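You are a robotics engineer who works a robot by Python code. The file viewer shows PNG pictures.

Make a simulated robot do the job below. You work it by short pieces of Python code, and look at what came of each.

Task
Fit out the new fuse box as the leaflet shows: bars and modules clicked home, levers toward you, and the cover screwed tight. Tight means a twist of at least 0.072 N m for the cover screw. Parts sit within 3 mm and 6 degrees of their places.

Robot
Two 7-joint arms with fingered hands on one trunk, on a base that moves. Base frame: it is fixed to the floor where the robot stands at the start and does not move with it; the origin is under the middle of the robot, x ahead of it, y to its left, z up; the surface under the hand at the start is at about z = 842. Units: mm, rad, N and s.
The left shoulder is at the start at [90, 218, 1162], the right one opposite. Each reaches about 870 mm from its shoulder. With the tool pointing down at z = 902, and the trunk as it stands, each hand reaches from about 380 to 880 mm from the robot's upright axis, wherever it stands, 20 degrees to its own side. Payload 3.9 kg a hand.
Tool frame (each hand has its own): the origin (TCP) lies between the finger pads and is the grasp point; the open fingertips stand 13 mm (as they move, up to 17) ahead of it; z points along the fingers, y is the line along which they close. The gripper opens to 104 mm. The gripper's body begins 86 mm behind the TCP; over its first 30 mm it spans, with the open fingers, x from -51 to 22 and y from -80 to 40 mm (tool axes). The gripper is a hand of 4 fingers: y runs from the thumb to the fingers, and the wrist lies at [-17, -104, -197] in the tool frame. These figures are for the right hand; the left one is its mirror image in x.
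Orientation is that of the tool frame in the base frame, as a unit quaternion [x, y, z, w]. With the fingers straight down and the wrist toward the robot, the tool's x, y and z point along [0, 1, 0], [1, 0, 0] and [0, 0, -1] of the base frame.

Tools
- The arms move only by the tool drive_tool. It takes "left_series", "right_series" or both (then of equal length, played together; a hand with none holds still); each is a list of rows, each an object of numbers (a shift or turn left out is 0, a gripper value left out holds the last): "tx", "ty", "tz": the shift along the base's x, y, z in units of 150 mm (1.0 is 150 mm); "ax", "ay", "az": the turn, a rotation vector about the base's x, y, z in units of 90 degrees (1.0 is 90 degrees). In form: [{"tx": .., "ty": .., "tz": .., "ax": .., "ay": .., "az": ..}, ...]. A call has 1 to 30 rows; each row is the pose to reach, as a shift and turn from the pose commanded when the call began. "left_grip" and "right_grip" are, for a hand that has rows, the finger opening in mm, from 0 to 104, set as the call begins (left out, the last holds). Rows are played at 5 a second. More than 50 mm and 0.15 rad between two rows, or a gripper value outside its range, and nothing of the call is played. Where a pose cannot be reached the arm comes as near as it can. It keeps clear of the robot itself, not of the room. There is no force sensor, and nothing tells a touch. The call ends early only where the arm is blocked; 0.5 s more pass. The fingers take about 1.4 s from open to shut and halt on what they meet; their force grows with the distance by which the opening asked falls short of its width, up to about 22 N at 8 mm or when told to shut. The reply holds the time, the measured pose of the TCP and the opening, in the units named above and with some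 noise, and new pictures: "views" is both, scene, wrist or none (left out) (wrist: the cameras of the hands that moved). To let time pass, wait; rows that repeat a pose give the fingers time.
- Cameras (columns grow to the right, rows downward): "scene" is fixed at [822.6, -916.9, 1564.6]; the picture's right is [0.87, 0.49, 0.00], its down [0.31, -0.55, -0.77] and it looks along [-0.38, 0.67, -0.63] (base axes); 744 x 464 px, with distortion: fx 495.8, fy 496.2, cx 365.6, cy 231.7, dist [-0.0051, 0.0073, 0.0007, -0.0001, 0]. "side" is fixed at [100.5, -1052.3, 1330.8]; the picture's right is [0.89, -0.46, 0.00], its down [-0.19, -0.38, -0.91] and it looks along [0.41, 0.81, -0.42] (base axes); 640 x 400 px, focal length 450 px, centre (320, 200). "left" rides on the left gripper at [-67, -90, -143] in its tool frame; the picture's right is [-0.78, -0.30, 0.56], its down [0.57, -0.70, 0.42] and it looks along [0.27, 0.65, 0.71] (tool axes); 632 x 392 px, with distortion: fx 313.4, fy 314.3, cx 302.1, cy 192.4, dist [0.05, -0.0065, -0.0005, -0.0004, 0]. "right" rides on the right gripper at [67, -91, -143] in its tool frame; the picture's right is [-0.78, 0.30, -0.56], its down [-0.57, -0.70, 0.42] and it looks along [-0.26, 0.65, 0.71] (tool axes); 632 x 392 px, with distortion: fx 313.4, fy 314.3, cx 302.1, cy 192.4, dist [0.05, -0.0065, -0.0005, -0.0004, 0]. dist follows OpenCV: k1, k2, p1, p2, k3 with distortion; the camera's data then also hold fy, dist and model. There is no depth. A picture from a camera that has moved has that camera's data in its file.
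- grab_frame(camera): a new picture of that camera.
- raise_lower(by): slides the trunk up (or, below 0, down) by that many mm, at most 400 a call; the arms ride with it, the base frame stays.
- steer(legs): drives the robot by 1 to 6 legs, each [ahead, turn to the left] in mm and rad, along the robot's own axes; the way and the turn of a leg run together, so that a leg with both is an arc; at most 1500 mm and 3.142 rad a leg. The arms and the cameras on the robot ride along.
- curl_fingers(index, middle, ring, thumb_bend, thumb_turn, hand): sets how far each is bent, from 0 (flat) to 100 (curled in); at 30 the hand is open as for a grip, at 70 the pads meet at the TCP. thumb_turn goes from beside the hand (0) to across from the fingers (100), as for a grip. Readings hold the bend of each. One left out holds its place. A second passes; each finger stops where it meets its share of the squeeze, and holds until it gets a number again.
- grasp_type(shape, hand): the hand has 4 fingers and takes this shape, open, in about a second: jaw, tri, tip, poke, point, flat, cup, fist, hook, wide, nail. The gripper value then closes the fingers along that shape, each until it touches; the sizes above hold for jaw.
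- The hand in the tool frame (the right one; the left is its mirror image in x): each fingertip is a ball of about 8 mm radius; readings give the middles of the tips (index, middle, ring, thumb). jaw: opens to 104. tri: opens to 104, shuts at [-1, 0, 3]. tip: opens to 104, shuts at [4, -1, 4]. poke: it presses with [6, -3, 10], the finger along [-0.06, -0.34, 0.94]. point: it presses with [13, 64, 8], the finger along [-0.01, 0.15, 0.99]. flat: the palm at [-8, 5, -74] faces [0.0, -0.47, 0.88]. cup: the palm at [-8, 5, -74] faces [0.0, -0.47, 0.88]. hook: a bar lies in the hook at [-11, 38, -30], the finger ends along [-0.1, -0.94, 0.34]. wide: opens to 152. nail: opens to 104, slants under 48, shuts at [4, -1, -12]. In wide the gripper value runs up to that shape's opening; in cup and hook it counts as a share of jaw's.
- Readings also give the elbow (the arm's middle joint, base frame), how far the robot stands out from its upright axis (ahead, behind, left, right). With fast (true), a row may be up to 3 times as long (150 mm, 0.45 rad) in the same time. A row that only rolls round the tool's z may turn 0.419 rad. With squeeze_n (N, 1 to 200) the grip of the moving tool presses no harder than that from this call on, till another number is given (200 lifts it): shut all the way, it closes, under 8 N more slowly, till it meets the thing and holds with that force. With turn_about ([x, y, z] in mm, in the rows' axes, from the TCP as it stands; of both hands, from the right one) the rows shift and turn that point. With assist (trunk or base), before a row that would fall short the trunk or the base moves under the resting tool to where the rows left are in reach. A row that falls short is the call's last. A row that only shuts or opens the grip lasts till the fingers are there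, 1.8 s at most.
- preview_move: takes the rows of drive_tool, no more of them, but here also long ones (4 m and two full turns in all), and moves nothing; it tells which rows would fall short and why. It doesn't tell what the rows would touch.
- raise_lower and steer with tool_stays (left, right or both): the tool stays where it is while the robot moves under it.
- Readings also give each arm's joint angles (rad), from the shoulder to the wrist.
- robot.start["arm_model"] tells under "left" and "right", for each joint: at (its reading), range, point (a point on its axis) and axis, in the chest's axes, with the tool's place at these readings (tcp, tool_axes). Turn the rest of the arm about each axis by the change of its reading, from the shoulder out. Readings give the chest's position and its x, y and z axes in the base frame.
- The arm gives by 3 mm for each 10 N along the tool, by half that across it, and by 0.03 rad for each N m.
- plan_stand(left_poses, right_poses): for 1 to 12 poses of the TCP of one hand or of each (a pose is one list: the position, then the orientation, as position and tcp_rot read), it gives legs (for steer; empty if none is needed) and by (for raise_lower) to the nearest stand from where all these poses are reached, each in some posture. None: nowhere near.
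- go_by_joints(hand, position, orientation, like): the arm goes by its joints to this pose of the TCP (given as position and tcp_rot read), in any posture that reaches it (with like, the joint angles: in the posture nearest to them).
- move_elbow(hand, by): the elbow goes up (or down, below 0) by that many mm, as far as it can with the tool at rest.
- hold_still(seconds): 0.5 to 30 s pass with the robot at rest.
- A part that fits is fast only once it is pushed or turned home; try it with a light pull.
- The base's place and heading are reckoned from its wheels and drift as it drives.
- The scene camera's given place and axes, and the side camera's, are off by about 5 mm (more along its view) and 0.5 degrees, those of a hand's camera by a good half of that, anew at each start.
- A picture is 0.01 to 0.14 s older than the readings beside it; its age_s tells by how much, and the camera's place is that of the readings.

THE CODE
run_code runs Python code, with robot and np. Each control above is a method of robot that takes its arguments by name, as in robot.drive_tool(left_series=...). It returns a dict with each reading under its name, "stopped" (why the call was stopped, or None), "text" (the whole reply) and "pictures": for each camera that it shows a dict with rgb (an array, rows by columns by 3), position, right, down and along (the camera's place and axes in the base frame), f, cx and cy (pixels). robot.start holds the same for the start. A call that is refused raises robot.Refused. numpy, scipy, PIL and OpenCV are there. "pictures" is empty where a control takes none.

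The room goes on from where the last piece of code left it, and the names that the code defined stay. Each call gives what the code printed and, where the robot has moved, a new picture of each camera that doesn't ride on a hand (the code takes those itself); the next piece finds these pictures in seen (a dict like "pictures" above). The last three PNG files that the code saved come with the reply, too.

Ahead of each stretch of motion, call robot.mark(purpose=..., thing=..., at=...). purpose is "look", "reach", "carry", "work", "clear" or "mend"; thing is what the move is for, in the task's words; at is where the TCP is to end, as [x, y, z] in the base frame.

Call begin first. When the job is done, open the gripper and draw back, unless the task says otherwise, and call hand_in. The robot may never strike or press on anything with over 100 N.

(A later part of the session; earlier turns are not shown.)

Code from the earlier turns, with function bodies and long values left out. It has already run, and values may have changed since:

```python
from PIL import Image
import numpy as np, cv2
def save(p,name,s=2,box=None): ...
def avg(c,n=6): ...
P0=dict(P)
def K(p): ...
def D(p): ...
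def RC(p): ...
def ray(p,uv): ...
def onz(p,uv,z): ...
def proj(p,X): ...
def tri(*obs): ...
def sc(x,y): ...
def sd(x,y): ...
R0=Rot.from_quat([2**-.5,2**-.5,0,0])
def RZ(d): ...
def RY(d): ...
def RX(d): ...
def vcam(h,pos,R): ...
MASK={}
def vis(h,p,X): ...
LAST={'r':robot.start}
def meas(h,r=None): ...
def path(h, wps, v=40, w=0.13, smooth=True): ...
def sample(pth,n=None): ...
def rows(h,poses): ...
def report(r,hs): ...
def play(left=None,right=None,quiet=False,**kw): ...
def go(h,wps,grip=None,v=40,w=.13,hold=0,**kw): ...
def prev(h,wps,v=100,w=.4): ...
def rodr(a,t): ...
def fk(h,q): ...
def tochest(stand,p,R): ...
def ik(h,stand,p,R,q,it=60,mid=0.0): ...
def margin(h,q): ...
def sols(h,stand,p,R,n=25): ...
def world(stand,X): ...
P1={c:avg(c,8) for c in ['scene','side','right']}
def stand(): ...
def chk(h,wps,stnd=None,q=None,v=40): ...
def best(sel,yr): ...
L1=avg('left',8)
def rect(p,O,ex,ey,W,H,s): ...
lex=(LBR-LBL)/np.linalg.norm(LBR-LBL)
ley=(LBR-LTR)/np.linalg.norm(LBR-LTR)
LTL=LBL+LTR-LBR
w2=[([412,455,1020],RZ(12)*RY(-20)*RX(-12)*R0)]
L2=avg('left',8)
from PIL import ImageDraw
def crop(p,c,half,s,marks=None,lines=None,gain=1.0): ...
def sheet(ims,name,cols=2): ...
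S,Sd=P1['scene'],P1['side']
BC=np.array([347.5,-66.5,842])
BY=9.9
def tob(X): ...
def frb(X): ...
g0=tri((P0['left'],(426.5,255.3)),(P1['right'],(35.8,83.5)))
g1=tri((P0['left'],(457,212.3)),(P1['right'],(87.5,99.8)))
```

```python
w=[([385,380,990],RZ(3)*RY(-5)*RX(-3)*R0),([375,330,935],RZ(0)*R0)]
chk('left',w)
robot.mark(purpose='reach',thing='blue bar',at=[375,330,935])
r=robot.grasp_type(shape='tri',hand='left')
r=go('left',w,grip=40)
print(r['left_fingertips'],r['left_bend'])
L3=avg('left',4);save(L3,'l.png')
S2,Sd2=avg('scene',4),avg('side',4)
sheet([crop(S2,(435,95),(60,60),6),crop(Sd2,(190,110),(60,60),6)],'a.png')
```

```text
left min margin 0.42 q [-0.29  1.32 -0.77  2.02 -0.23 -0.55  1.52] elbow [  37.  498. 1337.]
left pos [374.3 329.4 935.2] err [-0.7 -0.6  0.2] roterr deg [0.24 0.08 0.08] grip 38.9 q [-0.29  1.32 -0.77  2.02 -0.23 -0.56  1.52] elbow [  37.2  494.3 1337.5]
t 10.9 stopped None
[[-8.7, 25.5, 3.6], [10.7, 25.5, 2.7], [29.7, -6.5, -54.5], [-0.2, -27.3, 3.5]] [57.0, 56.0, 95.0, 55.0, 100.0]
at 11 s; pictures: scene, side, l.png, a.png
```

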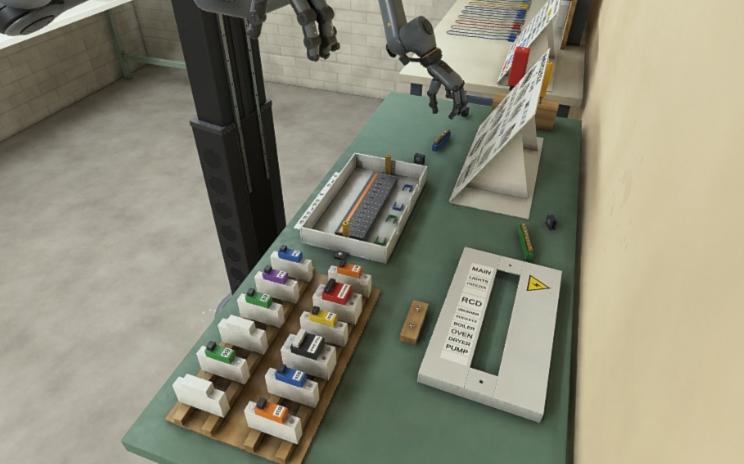

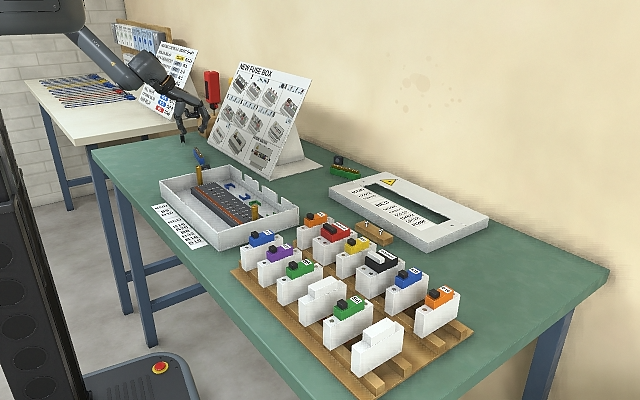

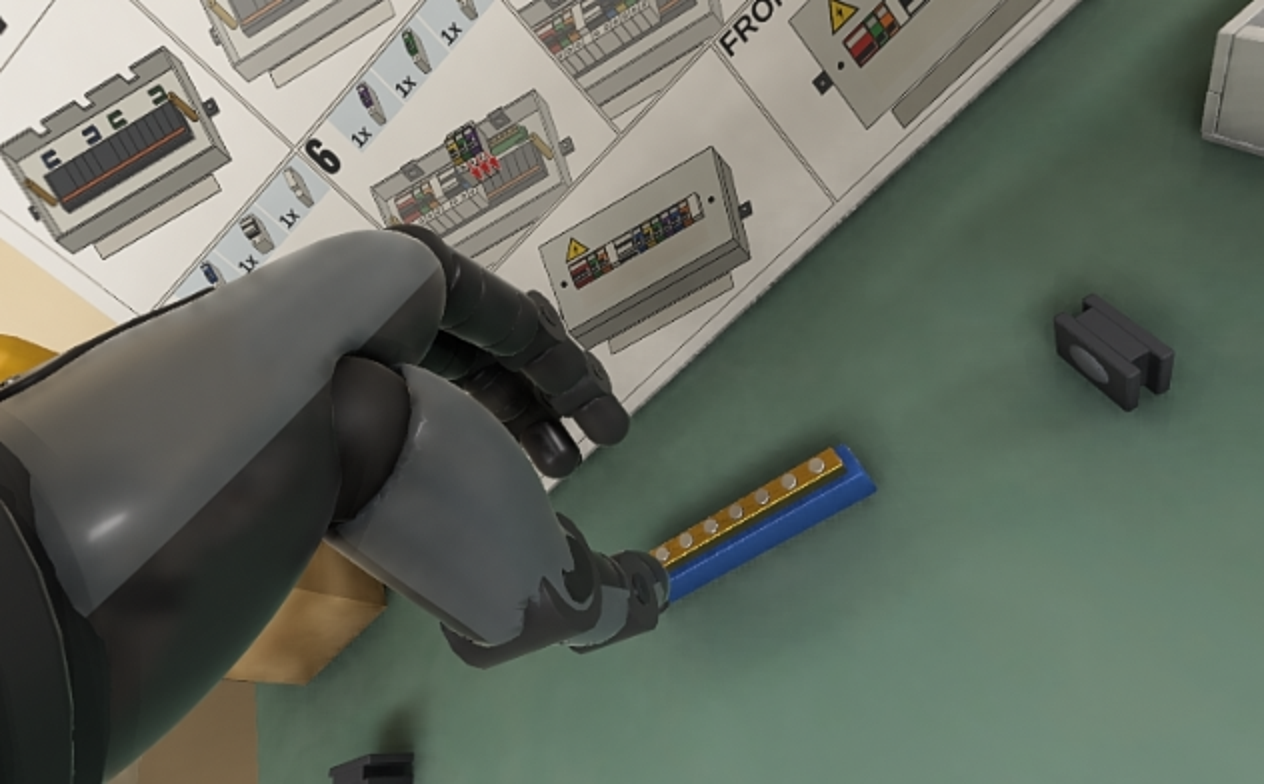

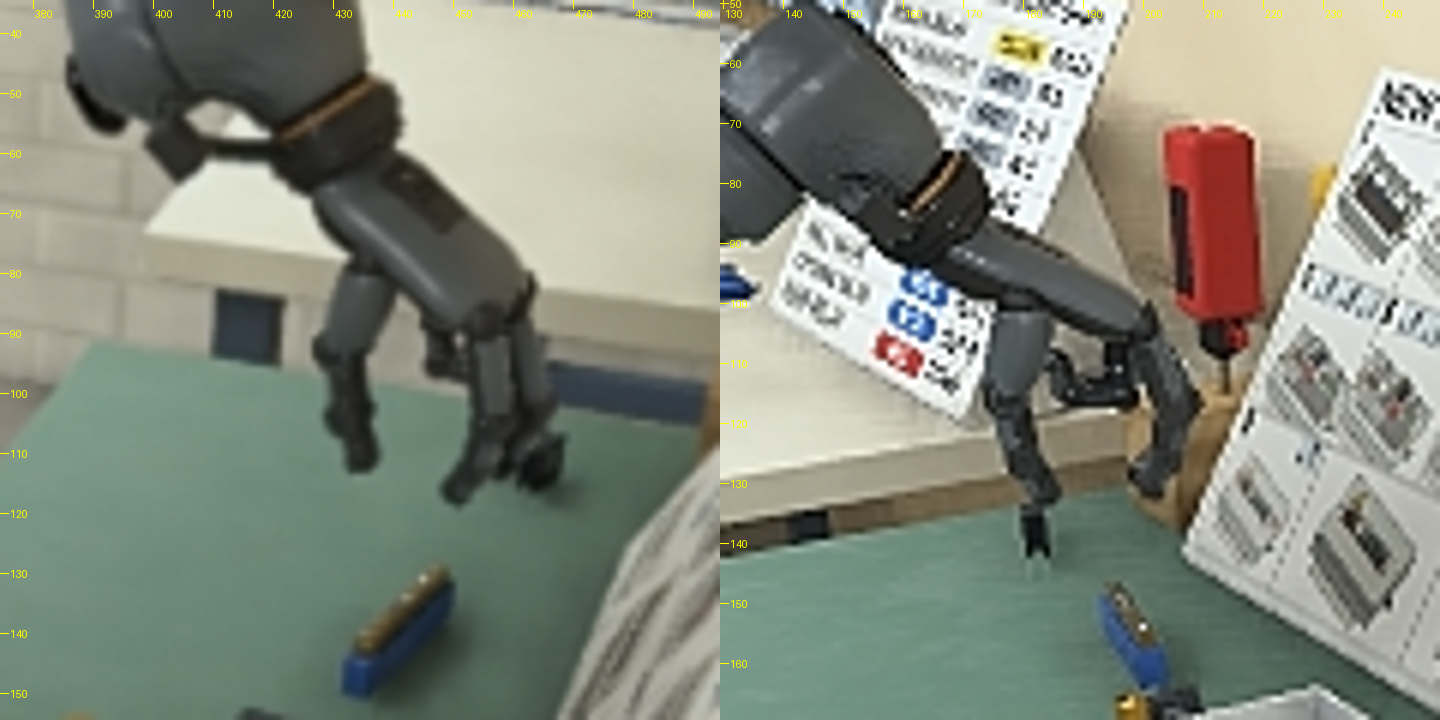

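```python
def shot(h,n=3):
    p=avg(h,n); r=LAST['r']; p['hand']=h; p['tp'],p['tR']=meas(h,r); p['tips']=np.array(r[h+'_fingertips']); return p
L3['hand']='left';L3['tp'],L3['tR']=meas('left');L3['tips']=np.array(LAST['r']['left_fingertips'])
def t2w(p,X): return p['tp']+p['tR'].apply(np.array(X,float))
def w2t(p,X): return p['tR'].inv().apply(np.array(X,float)-p['tp'])
print(w2t(L3,L3['position']),RC(L3)@L3['tR'].as_matrix())
def ontx(p,uv,x):
    o,d=ray(p,uv);o=w2t(p,o);d=p['tR'].inv().apply(d);return o+d*(x-o[0])/d[0]
def ball(p,c,r=8):
    d=c-p['position'];d/=np.linalg.norm(d);a=np.cross(d,[0,0,1]);a/=np.linalg.norm(a);b=np.cross(d,a)
    t=np.linspace(0,2*np.pi,25);X=c+r*(np.outer(np.cos(t),a)+np.outer(np.sin(t),b));return [(X[i],X[i+1]) for i in range(24)]
ls=sum([ball(L3,t2w(L3,t)) for t in L3['tips'][[0,1,3]]],[])
crop(L3,(285,225),(80,110),6,lines=ls,gain=1.7).save('a.png')
sheet([crop(L3,(385,260),(65,48),10),crop(L3,(557,177),(40,40),12,gain=1.6)],'b.png',1)
```

```text
[ -66.87  -89.5  -142.86] [[-0.78 -0.3   0.56]
 [ 0.57 -0.7   0.43]
 [ 0.26  0.65  0.71]]
at 11 s; pictures: a.png, b.png
```

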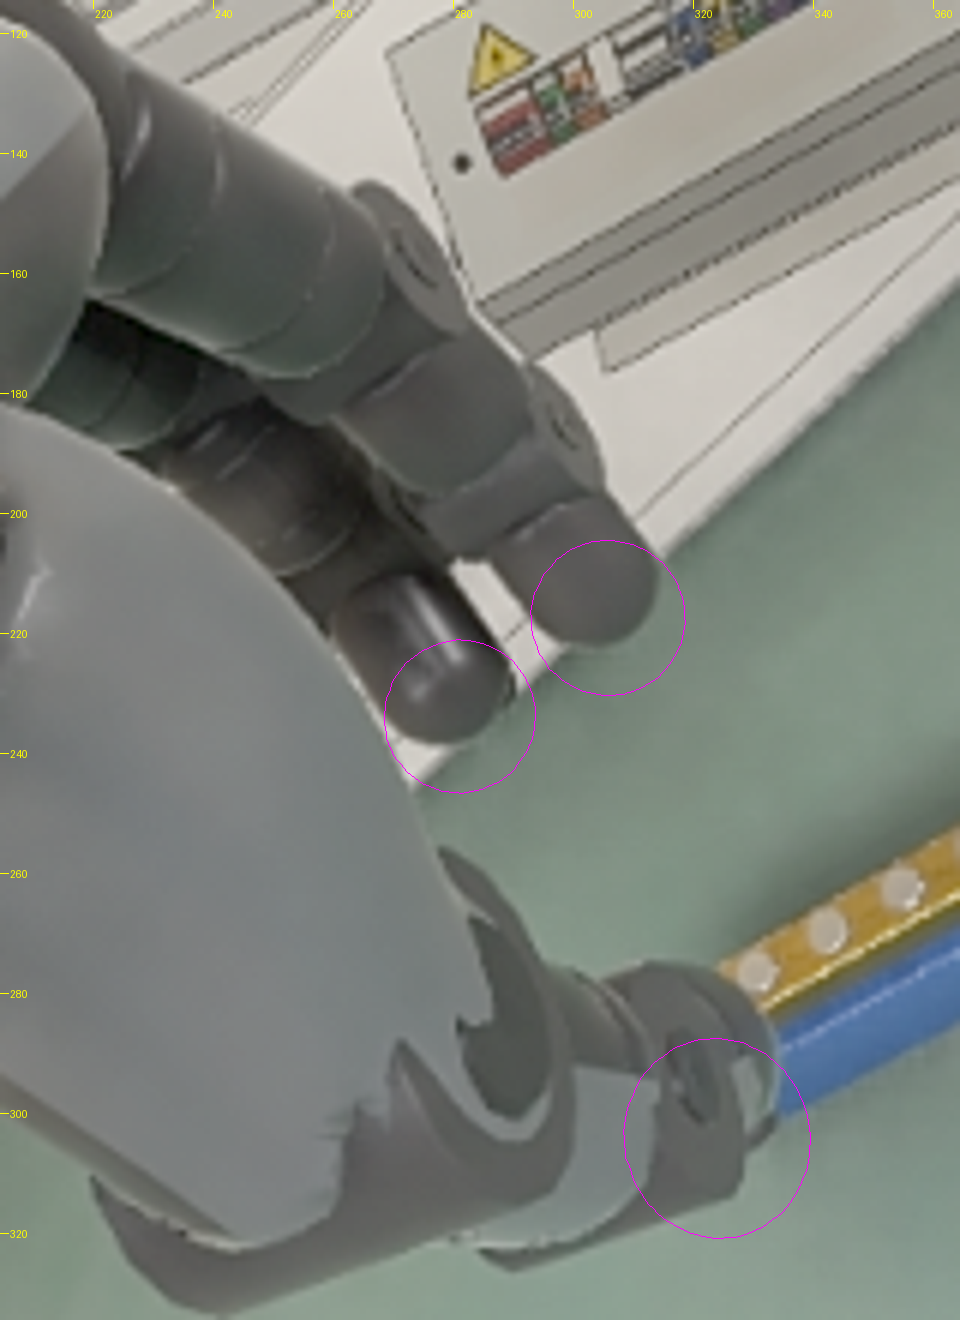

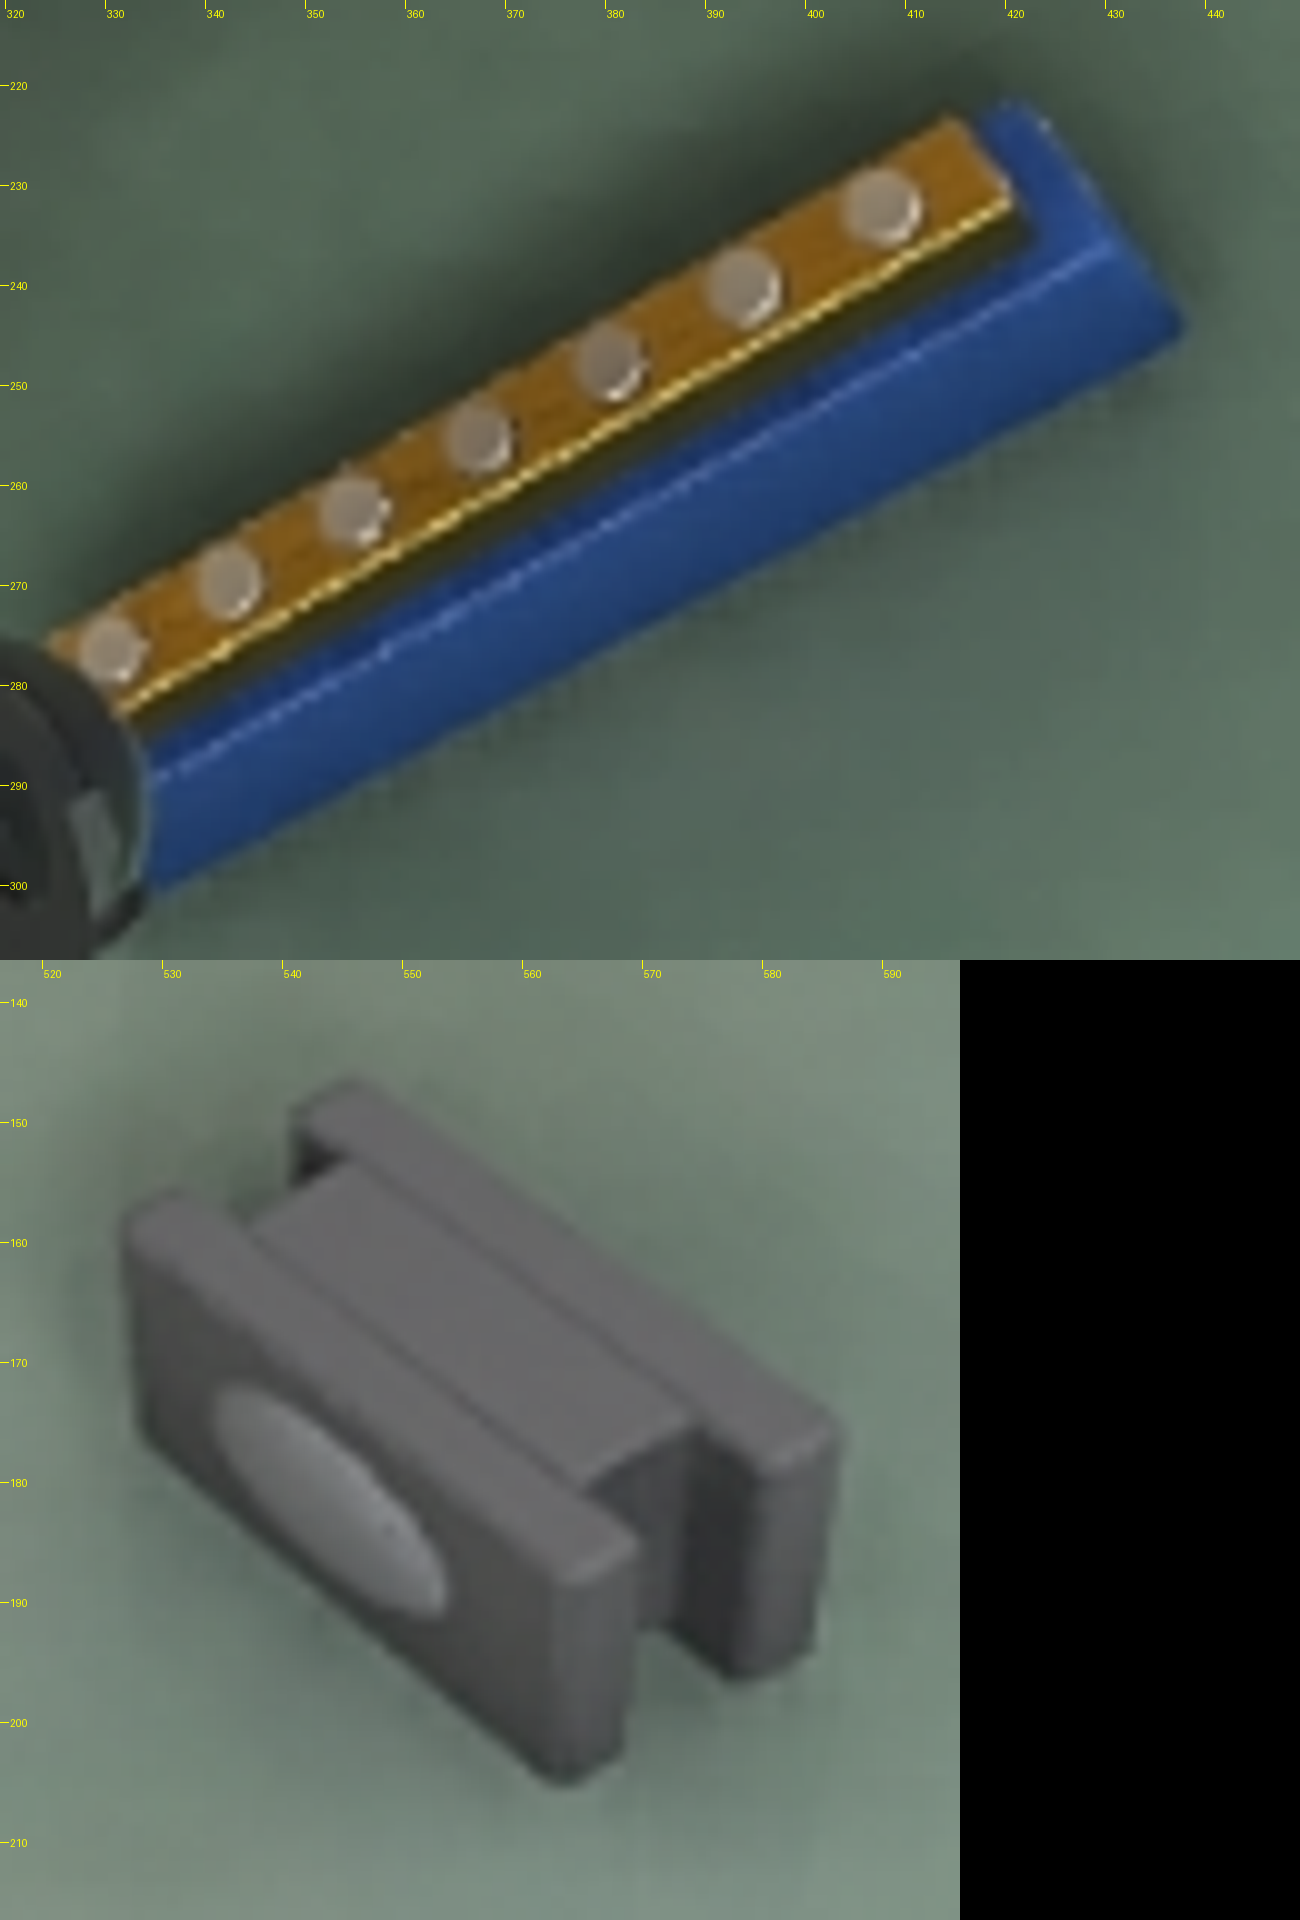

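```python
from scipy.optimize import least_squares
for p in (L1,L2,L3,P0['left']): p['hand']='left'
for p in (P0['right'],P1['right']): p['hand']='right'
for p in (P0['scene'],P1['scene'],S2): p['hand']='scene'
for p in (P0['side'],P1['side'],Sd2): p['hand']='side'
lviews=[L1,L2,L3,P0['left']]
s_=3;recs=[];oks=[]
for p in lviews:
    recs.append(cv2.cvtColor(rect(p,LTL,lex,ley,425,305,s_),cv2.COLOR_RGB2GRAY).astype(np.float32))
    q=dict(p);mm=(255*(1-cv2.dilate(MASK['left'],np.ones((25,25),np.uint8)))).astype(np.uint8)
    if p is L3: mm[190:340,230:350]=0
    q['rgb']=mm;oks.append(rect(q,LTL,lex,ley,425,305,s_)>250)
tracks=[];hw=30
for y in range(50,305*s_-50,55):
  for x in range(50,425*s_-50,55):
    av=[i for i in range(4) if oks[i][y-hw-15:y+hw+15,x-hw-15:x+hw+15].all()]
    if len(av)<2: continue
    T=recs[av[0]][y-hw:y+hw,x-hw:x+hw];g=cv2.GaussianBlur(T,(0,0),2);gy,gx=np.gradient(g)
    ev=np.linalg.eigvalsh([[ (gx*gx).mean(),(gx*gy).mean()],[(gx*gy).mean(),(gy*gy).mean()]])
    if ev[0]<2.0: continue
    w3=lambda x,y:LTL+lex*x/s_+ley*y/s_
    tr=[(lviews[av[0]],proj(lviews[av[0]],w3(x,y))[0])]
    for i in av[1:]:
        W=recs[i][y-hw-18:y+hw+18,x-hw-18:x+hw+18];c=cv2.matchTemplate(cv2.GaussianBlur(W,(0,0),2),g,cv2.TM_CCOEFF_NORMED)
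        j,k=np.unravel_index(c.argmax(),c.shape)
        if c.max()<.88 or min(j,k)==0 or max(j,k)==36: continue
        dx=.5*(c[j,k-1]-c[j,k+1])/(c[j,k-1]-2*c[j,k]+c[j,k+1]);dy=.5*(c[j-1,k]-c[j+1,k])/(c[j-1,k]-2*c[j,k]+c[j+1,k])
        tr.append((lviews[i],proj(lviews[i],w3(x+k-18+dx,y+j-18+dy))[0]))
    if len(tr)>1: tracks.append(tr)
print(len(tracks),[sum(any(o[0] is p for o in t) for t in tracks) for p in lviews])
print(np.array([tri(*t)[1][:2] for t in tracks]).mean(0))
print(robot.grab_frame(camera='left').keys())
```

```text
44 [18, 35, 33, 3]
[0.37 0.35]
dict_keys(['stopped', 'text', 'taken', 'pictures'])
at 11 s; pictures: none, as the robot has not moved
```

```python
from scipy.ndimage import map_coordinates, gaussian_filter
CC={c:np.zeros(6) for c in ['left','right','scene','side']}   # camera corrections: shift mm, turn deg (camera axes)
CSIG={'left':[1.8]*3+[.2]*3,'right':[1.8]*3+[.2]*3,'scene':[4,4,8,.4,.4,.4],'side':[4,4,8,.4,.4,.4]}
def rv(a): return cv2.Rodrigues(np.radians(np.array(a,float)))[0]
def campose(p,cc=None,dv=None):
    cc=CC[p['hand']] if cc is None else cc
    if '_R' not in p: p['_R']=RC(p)
    R=p['_R'];o=p['position']+R.T@cc[:3];R=rv(cc[3:])@R
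    dv=p.get('dv') if dv is None else dv
    if dv is not None:
        piv=o+R.T@np.array([0,30,170.]);Q=rv(dv[3:]);o=piv+Q@(o-piv)+dv[:3];R=R@Q.T
    return o,R
def fix(p):
    o,R=campose(p);q={k:v for k,v in p.items() if k not in('_R','dv')};q['position']=o;q['right'],q['down'],q['along']=R;return q
def pj(p,o,R,X):
    c=(X-o)@R.T;x=c[:,0]/c[:,2];y=c[:,1]/c[:,2];k=D(p);r2=np.minimum(x*x+y*y,3);f=1+k[0]*r2+k[1]*r2*r2
    return np.c_[p['f']*(x*f+2*k[2]*x*y+k[3]*(r2+2*x*x))+p['cx'],p.get('fy',p['f'])*(y*f+k[2]*(r2+2*y*y)+2*k[3]*x*y)+p['cy']]
class Obj:
    # par: dict name->value ; sig: dict name->prior sigma (free ones); geo(par)-> list of (x0,x1,y0,y1,z0,z1)
    def __init__(s,name,geo,par,sig,shape=None):
        s.name=name;s.geo=geo;s.par=dict(x=0,y=0,z=842,yaw=0,pit=0,rol=0);s.par.update(par);s.sig=dict(sig);s.prior=dict(s.par);s.shape=shape;s.obs=[]
    def full(s): return {**(s.shape.par if s.shape else {}),**s.par}
    def T(s):
        a=s.par;return np.array([a['x'],a['y'],a['z']],float),rv([0,0,a['yaw']])@rv([0,a['pit'],0])@rv([a['rol'],0,0])
    def boxes(s): return np.array(s.geo(s.full()),float).reshape(-1,3,2)
    def pts(s,bi,fr):
        B=s.boxes()[bi];t,R=s.T();return (B[:,:,0]+fr*(B[:,:,1]-B[:,:,0]))@R.T+t
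    def w(s,X): t,R=s.T();return np.array(X,float)@R.T+t
    def loc(s,X): t,R=s.T();return (np.array(X,float)-t)@R
    def __repr__(s): return s.name+' '+' '.join('%s=%.2f'%(k,s.par[k]) for k in s.par if k in s.sig)
class Shape(Obj):
    def __init__(s,name,par,sig): s.name=name;s.par=dict(par);s.sig=dict(sig);s.prior=dict(par);s.obs=[];s.shape=None
def hidden(o,X,objs):
    hid=np.zeros(len(X),bool)
    for ob in objs:
        oo=ob.loc(o);d=ob.loc(X)-oo;L=np.linalg.norm(d,axis=1);d=np.where(np.abs(d)<1e-9,1e-9,d)
        for B in ob.boxes():
            if (B[:,1]-B[:,0]).min()<.3: continue
            t0=(B[:,0]+.08-oo)/d;t1=(B[:,1]-.08-oo)/d;tn=np.minimum(t0,t1).max(1);tf=np.maximum(t0,t1).min(1)
            hid|=(tn<tf)&(tn<1)&(tf>0)
    return hid
def samples(ob,p,others=(),step=2.5):
    o,R=campose(p);Bs=ob.boxes();bi=[];fr=[];ax=[]
    sc_=p['f']/np.linalg.norm(ob.T()[0]-o)
    for i,B in enumerate(Bs):
        for a in range(3):
            L=B[a,1]-B[a,0];n=int(min(40,(L-1.5)*sc_/step))
            if n<1: continue
            b,c=[k for k in range(3) if k!=a]
            for fb in ((0,1) if B[b,1]-B[b,0]>.01 else (0,)):
                for fc in ((0,1) if B[c,1]-B[c,0]>.01 else (0,)):
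                    for t in (np.arange(n)+.5)/n:
                        f=[0,0,0];f[a]=(.9+t*(L-1.8))/L;f[b]=fb;f[c]=fc;bi.append(i);fr.append(f);ax.append(a)
    bi=np.array(bi);fr=np.array(fr,float);ax=np.array(ax);X=ob.pts(bi,fr);Ro=ob.T()[1]
    keep=((X-o)@R[2]>20)&~hidden(o,X,[ob,*others])
    # drop seams between flush boxes
    Xl=ob.loc(X);cnt=np.zeros(len(X),int);occ=[]
    for sb in(-1,1):
        for sc2 in(-1,1):
            dd=np.zeros((len(X),3))
            for a in range(3):
                b,c=[k for k in range(3) if k!=a];dd[ax==a,b]=sb*.12;dd[ax==a,c]=sc2*.12
            Y=Xl+dd;occ.append(((Y[:,None,:]>Bs[None,:,:,0])&(Y[:,None,:]<Bs[None,:,:,1])).all(2).any(1))
    cnt=np.sum(occ,0);flat=(Bs[bi][:,:,1]-Bs[bi][:,:,0]).min(1)<.3
    keep&=(cnt%2==1)|flat
    uv=pj(p,o,R,X);t=pj(p,o,R,X+Ro.T[ax]*.5)-uv;tl=np.linalg.norm(t,axis=1);t/=tl[:,None]+1e-9
    H,W=p['rgb'].shape[:2];keep&=(uv[:,0]>4)&(uv[:,0]<W-5)&(uv[:,1]>4)&(uv[:,1]<H-5)&(tl>.12*sc_)
    if 'mask' in p:
        i=np.clip(uv,0,[W-1,H-1]).astype(int);keep&=p['mask'][i[:,1],i[:,0]]==0
    return bi[keep],fr[keep],uv[keep],np.c_[-t[keep,1],t[keep,0]]
def findedges(ob,p,rad=3,others=(),thr=.05):
    bi,fr,uv,n=samples(ob,p,others)
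    ob.obs=[x for x in ob.obs if not(x['p'] is p and x['kind']=='e')]
    if len(bi)==0: return 0
    if '_L' not in p: p['_L']=np.sqrt(p['rgb'].astype(float)/255+.02)*1.6
    ss=np.arange(-rad-1,rad+1.01,.25);t=np.c_[n[:,1],-n[:,0]];prof=0
    for k in(-1,0,1):
        Q=uv[:,None,:]+ss[None,:,None]*n[:,None,:]+k*t[:,None,:]
        prof=prof+np.stack([map_coordinates(p['_L'][:,:,c],[Q[...,1],Q[...,0]],order=1,mode='nearest') for c in range(3)],-1)/3
    prof=gaussian_filter(prof,(0,1.6,0));g=np.linalg.norm(np.gradient(prof,axis=1),axis=2)*4
    pk=(g>=np.roll(g,1,1))&(g>np.roll(g,-1,1))&(np.abs(ss)<=rad)
    score=np.where(pk,g*np.exp(-.5*(ss/(rad*.8))**2),0);j=score.argmax(1);I=np.arange(len(j));j=np.clip(j,1,len(ss)-2)
    a,b,c=g[I,j-1],g[I,j],g[I,j+1];off=ss[j]+.25*.5*(a-c)/(a-2*b+c-1e-9);ok=(score[I,j]>0)&(b>thr)
    if ok.sum(): ob.obs.append(dict(p=p,kind='e',bi=bi[ok],fr=fr[ok],uv=(uv+off[:,None]*n)[ok],n=n[ok],s=1.2/np.clip(b[ok]/.15,.4,1)))
    return int(ok.sum())
def addpt(ob,p,bi,fr,uv,s=.4):
    ob.obs.append(dict(p=p,kind='p',bi=np.array([bi,bi]),fr=np.array([fr,fr],float),uv=np.array([uv,uv],float),n=np.eye(2),s=np.array([s,s])))
TR=list(tracks)
def solve(objs,cams=(),views=False,trk=(),only=None,verbose=True):
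    shapes=list({id(o.shape):o.shape for o in objs if o.shape and o.shape.sig}.values()) if views else []
    al=list(objs)+shapes;idx=[(o,k) for o in al for k in o.sig]
    obs=[(o,x) for o in objs for x in o.obs if only is None or any(x['p'] is q for q in only)]
    vs=list({id(p):p for p in [x['p'] for o,x in obs]+[q for t in trk for q,_ in t]}.values())
    mv=[p for p in vs if p['hand'] in('left','right')] if views else []
    x0=np.r_[[o.par[k] for o,k in idx],*[CC[c] for c in cams],*[p.get('dv',np.zeros(6)) for p in mv]]
    mu=np.r_[[o.prior[k] for o,k in idx],np.zeros(6*len(cams)+6*len(mv))]
    sg=np.r_[[o.sig[k] for o,k in idx],*[CSIG[c] for c in cams],*[[.5,.5,.5,.12,.12,.12]]*len(mv)]
    if trk:
        vi={id(p):i for i,p in enumerate(vs)};ti=np.array([i for i,t in enumerate(trk) for _ in t]);tv=np.array([vi[id(p)] for t in trk for p,_ in t])
        tn=np.array([np.r_[cv2.undistortPoints(np.array([[uv]],float),K(p),D(p))[0,0],1] for t in trk for p,uv in t]);tn/=np.linalg.norm(tn,axis=1,keepdims=True);tf=np.array([p['f'] for t in trk for p,_ in t])
    def put(x):
        for (o,k),v in zip(idx,x): o.par[k]=float(v)
        i=len(idx)
        for c in cams: CC[c]=x[i:i+6].copy();i+=6
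        for p in mv: p['dv']=x[i:i+6].copy();i+=6
    def res(x):
        put(x);cp={id(p):campose(p) for p in vs};out=[];cache={}
        for o,ob in obs:
            if id(o) not in cache: cache[id(o)]=(o.boxes(),*o.T())
            B,t,R=cache[id(o)];B=B[ob['bi']];X=(B[:,:,0]+ob['fr']*(B[:,:,1]-B[:,:,0]))@R.T+t
            e=((pj(ob['p'],*cp[id(ob['p'])],X)-ob['uv'])*ob['n']).sum(1)
            c=.5 if ob['kind']=='e' else 1.5
            out.append(np.sign(e)*c*np.sqrt(np.log1p((e/c)**2))/ob['s']*(1.5 if ob['kind']=='e' else 1))
        if trk:
            O=np.array([cp[id(p)][0] for p in vs])[tv];Rr=np.array([cp[id(p)][1] for p in vs])[tv];d=np.einsum('nij,ni->nj',Rr,tn)
            M=np.eye(3)-d[:,:,None]*d[:,None,:];W=np.ones(len(d))
            for _ in range(2):
                A=np.zeros((len(trk),3,3));b=np.zeros((len(trk),3));np.add.at(A,ti,M*W[:,None,None]**2);np.add.at(b,ti,np.einsum('nij,nj->ni',M,O)*W[:,None]**2)
                X=np.linalg.solve(A,b[...,None])[...,0];W=tf/np.linalg.norm(X[ti]-O,axis=1)
            e=(np.einsum('nij,nj->ni',M,X[ti]-O)*W[:,None]).ravel();out.append(np.sign(e)*np.sqrt(np.log1p(e**2))/.3)
        out.append((x-mu)/sg);return np.concatenate(out)
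    r=least_squares(res,x0,x_scale=np.minimum(sg,1),diff_step=None,max_nfev=25);put(r.x)
    sd_=np.sqrt(np.diag(np.linalg.inv(r.jac.T@r.jac)))
    for (o,k),v in zip(idx,sd_): o.__dict__.setdefault('sd',{})[k]=round(float(v),2)
    if verbose:
        print('rms',round(float(np.sqrt(np.mean(r.fun**2))),2),len(r.fun))
        for i,c in enumerate(cams): print(c,CC[c],'+-',sd_[len(idx)+6*i:][:6])
    return r
def show(p,objs,s=None,pad=12,gain=1.3,box=None,others=()):
    uvs=[samples(o,p,[q for q in list(objs)+list(others) if q is not o],step=1.5)[2] for o in objs];al=np.vstack(uvs)
    if box is None:
        if len(al)==0: return Image.new('RGB',(10,10))
        lo,hi=al.min(0)-pad,al.max(0)+pad
    else: lo,hi=np.array(box[:2]),np.array(box[2:])
    c=np.round((lo+hi)/2);half=np.ceil((hi-lo)/2).astype(int);s=s or int(max(2,min(12,700//(2*half.max()))))
    im=crop(p,c,(int(half[0]),int(half[1])),s,gain=gain);d=ImageDraw.Draw(im)
    for u in al: X,Y=(u-(c-half)+.5)*s;d.ellipse([X-1,Y-1,X+1,Y+1],fill=(255,0,255))
    return im
solve([],cams=['left'],views=True,trk=TR)
print([p['dv'] for p in lviews])
q=fix(L3);print(proj(q,t2w(L3,L3['tips'][:2])))
```

```text
rms 0.37 297
left [ 0.27  1.81 -0.38  0.21  0.14 -0.09] +- [1.43 1.37 1.6  0.17 0.16 0.11]
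[array([-0.43, -0.41,  0.16, -0.07,  0.03, -0.03]), array([ 0.4 , -0.11, -0.16,  0.06, -0.03,  0.01]), array([-0.11,  0.26, -0.11,  0.03,  0.03,  0.05]), array([ 0.14,  0.25,  0.1 ,  0.05, -0.03, -0.01])]
[[306.4  212.85]
 [281.85 229.32]]
at 11 s; pictures: none, as the robot has not moved
```

```python
def mask(p,polys,s=1,dil=5):
    m=np.zeros(p['rgb'].shape[:2],np.uint8)
    for pl in polys: cv2.fillPoly(m,[(np.array(pl)/s).astype(np.int32)],1)
    p['mask']=cv2.dilate(m,np.ones((dil,dil),np.uint8))
for p in (L1,L2,P0['left']): p['mask']=cv2.dilate(MASK['left'],np.ones((7,7),np.uint8))
for p in (P0['right'],P1['right']): p['mask']=cv2.dilate(MASK['right'],np.ones((7,7),np.uint8))
mask(L3,[[(0,390),(215,285),(390,222),(440,235),(550,295),(630,420),(560,500),(600,550),(655,550),(672,590),(650,635),(480,668),(330,540),(190,784),(0,784)]],2)
TAB=Shape('tab',dict(tz=842),{})
BAR=Shape('bar',dict(W=14,L=96,H=16,w=8,l=90,h=22),dict(W=2,L=4,H=2,w=2,l=4,h=2))
gbar=lambda a:[(-a['W']/2,a['W']/2,-a['L']/2,a['L']/2,0,a['H']),(-a['w']/2,a['w']/2,-a['l']/2,a['l']/2,a['H']-1,a['h'])]
FREE=dict(x=10,y=10,yaw=10)
print([onz(fix(L3),u,z) for u,z in [((438.2,244.2),842),((335,301),842),((407.6,232),865),((394,240),865),((330.6,276.4),865)]])
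print([onz(fix(L3),u,z) for u,z in [((527.6,176),842),((563,205.5),842),((584.5,194),842),((526.5,158.5),868),((563.5,188.5),868),((586.8,175.5),868),((545.8,146),868)]])
```

```text
[array([376.68, 270.17, 842.  ]), array([379.67, 362.26, 842.  ]), array([385.91, 281.5 , 865.  ]), array([386.18, 292.54, 865.  ]), array([388.39, 348.49, 865.  ])]
[array([386.38, 197.41, 842.  ]), array([358.95, 197.05, 842.  ]), array([358.91, 184.67, 842.  ]), array([384.9 , 197.66, 868.  ]), array([358.4 , 197.61, 868.  ]), array([358.45, 185.45, 868.  ]), array([385.33, 185.78, 868.  ])]
at 11 s; pictures: none, as the robot has not moved
```

```python
def cs(p,X,half=10,s=12,gain=1.3):
    u=proj(fix(p),X)[0];im=crop(p,u,(half,half),s,marks=None,gain=gain);return im
cands=[('leafBR',[508.4,55.8,843],[L1,S,Sd]),('leafBL',[437,463,843],[L2,S,Sd]),('leafTR',[659,80,1104],[P0['left'],S,Sd]),('leafTL',LTL,[L2,S,Sd]),
('covFL',[609.8,-110.4,863.5],[P0['left'],P0['right'],P1['right'],S,Sd]),('boxBR',[474.5,-216.2,884.6],[P0['right'],P1['right'],S,Sd])]
ims=[]
for n,X,vs in cands:
    for p in vs:
        im=cs(p,X,11,12);ImageDraw.Draw(im).text((100,245),n+' '+p['hand'],fill=(255,0,0));ims.append(im)
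sheet(ims,'a.png',6)
```

```text
at 11 s; pictures: a.png
```

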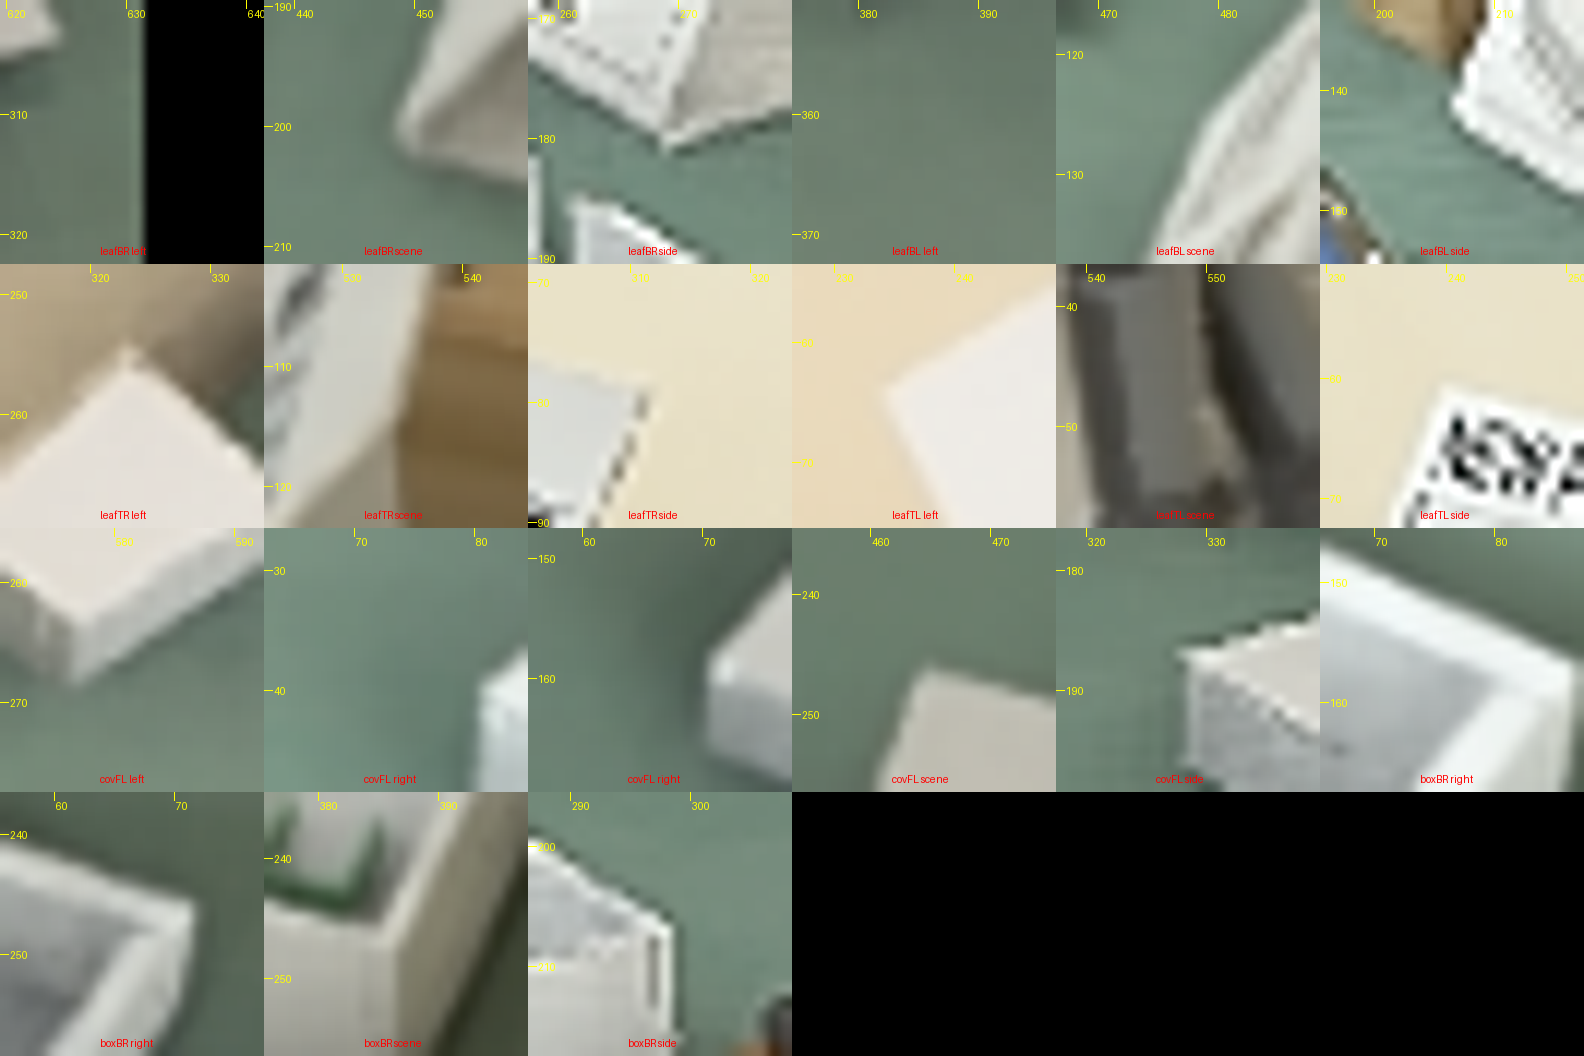

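```python
Lp,Rp0,Rp1=P0['left'],P0['right'],P1['right']
TR2=[[(L1,(624.6,303.9)),(Sd,(268.8,180.5))],[(L2,(376.7,348.7)),(Sd,(206.4,142.2)),(S,(478.7,125.6))],[(Lp,(323.1,254.4)),(Sd,(311.7,78.9)),(S,(534.6,114.6))],[(L2,(233.9,64.1)),(Sd,(239.6,60.5))],
[(Lp,(577.1,263.1)),(Rp0,(80.5,40.1)),(Rp1,(70.4,160)),(S,(464.2,245.8)),(Sd,(327.8,187))],[(Rp0,(86.9,156.8)),(Rp1,(71.8,245.8)),(S,(386.5,247.2)),(Sd,(298.5,206.5))],
[(Lp,(426.5,255.3)),(Rp1,(35.8,83.5))],[(Lp,(457,212.3)),(Rp1,(87.5,99.8)),(S,(529.5,247))],
[(Lp,(516.2,196)),(Rp0,(142,16.6)),(Rp1,(114.3,129.7)),(S,(509.8,265)),(Sd,(363.4,181))],[(Rp0,(310,132.4)),(Rp1,(242.6,198)),(S,(480.8,381.2)),(Sd,(451.5,225))],
[(Rp0,(31.5,268.5)),(Rp1,(36.8,318)),(S,(339.7,253.4))],[(L3,(558,165)),(S,(419.5,154)),(Sd,(205,165))],[(Rp1,(6,303.5)),(S,(345,222.2)),(Sd,(254,206.3))]]
solve([],cams=['left','right','scene','side'],views=True,trk=TR+TR2)
for t in TR2: print(*tri(*[(fix(p),u) for p,u in t]))
```

```text
rms 0.42 453
left [ 0.62  1.21 -1.8   0.25  0.06 -0.09] +- [1.3  1.24 1.35 0.14 0.14 0.1 ]
right [-0.82 -1.96 -0.12 -0.05  0.1   0.  ] +- [1.47 1.37 1.33 0.13 0.14 0.13]
scene [-2.81 -0.03  1.75  0.09 -0.43  0.06] +- [2.47 2.69 2.95 0.14 0.13 0.16]
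side [ 0.56 -0.58  6.25  0.08 -0.31 -0.15] +- [2.59 2.79 2.91 0.13 0.13 0.16]
[515.38  53.52 840.81] [0.6, 0.6]
[447.1  467.47 845.46] [0.8, 1.1, 0.8]
[ 663.8    78.09 1103.14] [0.6, 1.0, 1.0]
[ 595.82  491.79 1105.8 ] [0.0, 0.0]
[ 613.63 -111.86  864.44] [0.7, 0.2, 1.6, 0.8, 0.2]
[ 481.01 -217.8   884.25] [0.3, 0.4, 0.3, 0.2]
[705.12  21.9  867.45] [0.6, 0.6]
[737.78 -48.69 867.56] [0.4, 0.4, 0.1]
[ 716.67 -120.07  863.89] [0.8, 0.3, 0.2, 0.4, 0.6]
[ 756.52 -414.27  862.98] [0.2, 0.4, 0.3, 0.6]
[ 383.55 -246.88  846.17] [0.2, 0.4, 0.3]
[372.   187.91 866.6 ] [0.5, 0.2, 0.3]
[ 378.24 -213.62  906.64] [0.3, 0.4, 0.4]
at 11 s; pictures: none, as the robot has not moved
```

```python
def gbox(a):
    d,w,h,t,f=a['D']/2,a['Wd']/2,a['Hh'],a['t'],a['f'];nv,nw,nd=a['nv'],a['nw']/2,a['nd']
    B=[(-d,d,-w,w,0,f),(-d,-d+t,-w,w,0,h),(-d,d,-w,-w+t,0,h),(-d,d,w-t,w,0,h),(d-t,d,-w,w,0,h-nd),
       (d-t,d,-w,-nv-nw,0,h),(d-t,d,-nv+nw,-nw,0,h),(d-t,d,nw,nv-nw,0,h),(d-t,d,nv+nw,w,0,h),(-a['ru'],a['ru'],-a['rv'],a['rv'],0,a['rh'])]
    hu,g,L,k,al,hh=a['hu'],a['hg']/2,a['hL']/2,a['hk'],a['ha'],a['hh']
    for c in(a['hv'],-a['hv']):
        for s in(1,-1):
            B+=[(hu-g-k,hu+g+k,*sorted((c+s*L,c+s*(L+k))),0,hh),(hu-g-k,hu-g,*sorted((c+s*(L-al),c+s*(L+k))),0,hh),(hu+g,hu+g+k,*sorted((c+s*(L-al),c+s*(L+k))),0,hh)]
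    return B
BOXS=Shape('boxs',dict(D=200,Wd=340,Hh=42,t=3.5,f=3,nv=96,nw=22,nd=20,ru=34,rv=129,rh=20,hu=65,hv=70,hg=15,hL=97,hk=3,ha=14,hh=9),
 dict(D=3,Wd=3,Hh=2,t=1,f=1,nv=5,nw=4,nd=4,ru=3,rv=3,rh=3,hu=3,hv=3,hg=2,hL=3,hk=1,ha=4,hh=3))
box=Obj('box',gbox,dict(x=353.3,y=-67.5,yaw=9.9),dict(x=5,y=5,yaw=2,z=1),BOXS)
def gcov(a):
    d,w,h=a['D']/2,a['Wd']/2,a['H'];u,v=a['wu']/2,a['wv']/2;t=3
    return [(-d,-u,-w,w,h-t,h),(u,d,-w,w,h-t,h),(-d,d,-w,-v,h-t,h),(-d,d,v,w,h-t,h),(-d,-d+t,-w,w,0,h),(d-t,d,-w,w,0,h),(-d,d,-w,-w+t,0,h),(-d,d,w-t,w,0,h)]
COVS=Shape('covs',dict(D=200,Wd=340,H=22,wu=48,wv=256),dict(D=4,Wd=4,H=3,wu=4,wv=4))
cover=Obj('cover',gcov,dict(x=736.6,y=-267.2,yaw=7.7),dict(x=5,y=5,yaw=2,z=.7),COVS)
BAR.par.update(h=23)
blue=Obj('blue',gbar,dict(x=384.8,y=318,yaw=-2),dict(FREE,z=.7),BAR);green=Obj('green',gbar,dict(x=721.5,y=-13.4,yaw=24.8),dict(FREE,z=.7),BAR)
def ggro(a):
    T,g,w,c=a['T']/2,a['g']/2,a['W']/2,a['c']/2
    return [(-T,-g,-w,w,0,a['H']),(g,T,-w,w,0,a['H']),(-g-.5,g+.5,-c,c,a['b'],a['h'])]
GRO=Shape('gro',dict(T=12.5,g=6,W=27,c=19,H=26,h=24.5,b=4),dict(T=2,g=2,W=2,c=2,H=2,h=2))
g2=Obj('g2',ggro,dict(x=372,y=190,yaw=90),dict(FREE,z=.7),GRO)
print(tri((fix(Lp),(377,250)),(fix(Rp1),(24,48.5)),(fix(S),(550,216)),(fix(Sd),(338,155.5))),tri((fix(S),(465,108)),(fix(Sd),(181.5,133.7))))
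g3=Obj('g3',ggro,dict(x=750,y=79,yaw=30),dict(FREE,z=.7),GRO)
g1=Obj('g1',ggro,dict(x=378,y=531,yaw=-15),dict(FREE,z=.7),GRO)
sheet([show(L3,[blue]),show(L3,[g2]),show(Lp,[g3,green]),show(Rp1,[g3,green]),show(S,[box]),show(Sd,[box])],'a.png',2)
```

```text
(array([752.15,  81.41, 868.64]), [0.5, 1.8, 2.0, 2.0]) (array([377.74, 523.94, 867.39]), [2.2, 2.2])
at 11 s; pictures: none, as the robot has not moved
```

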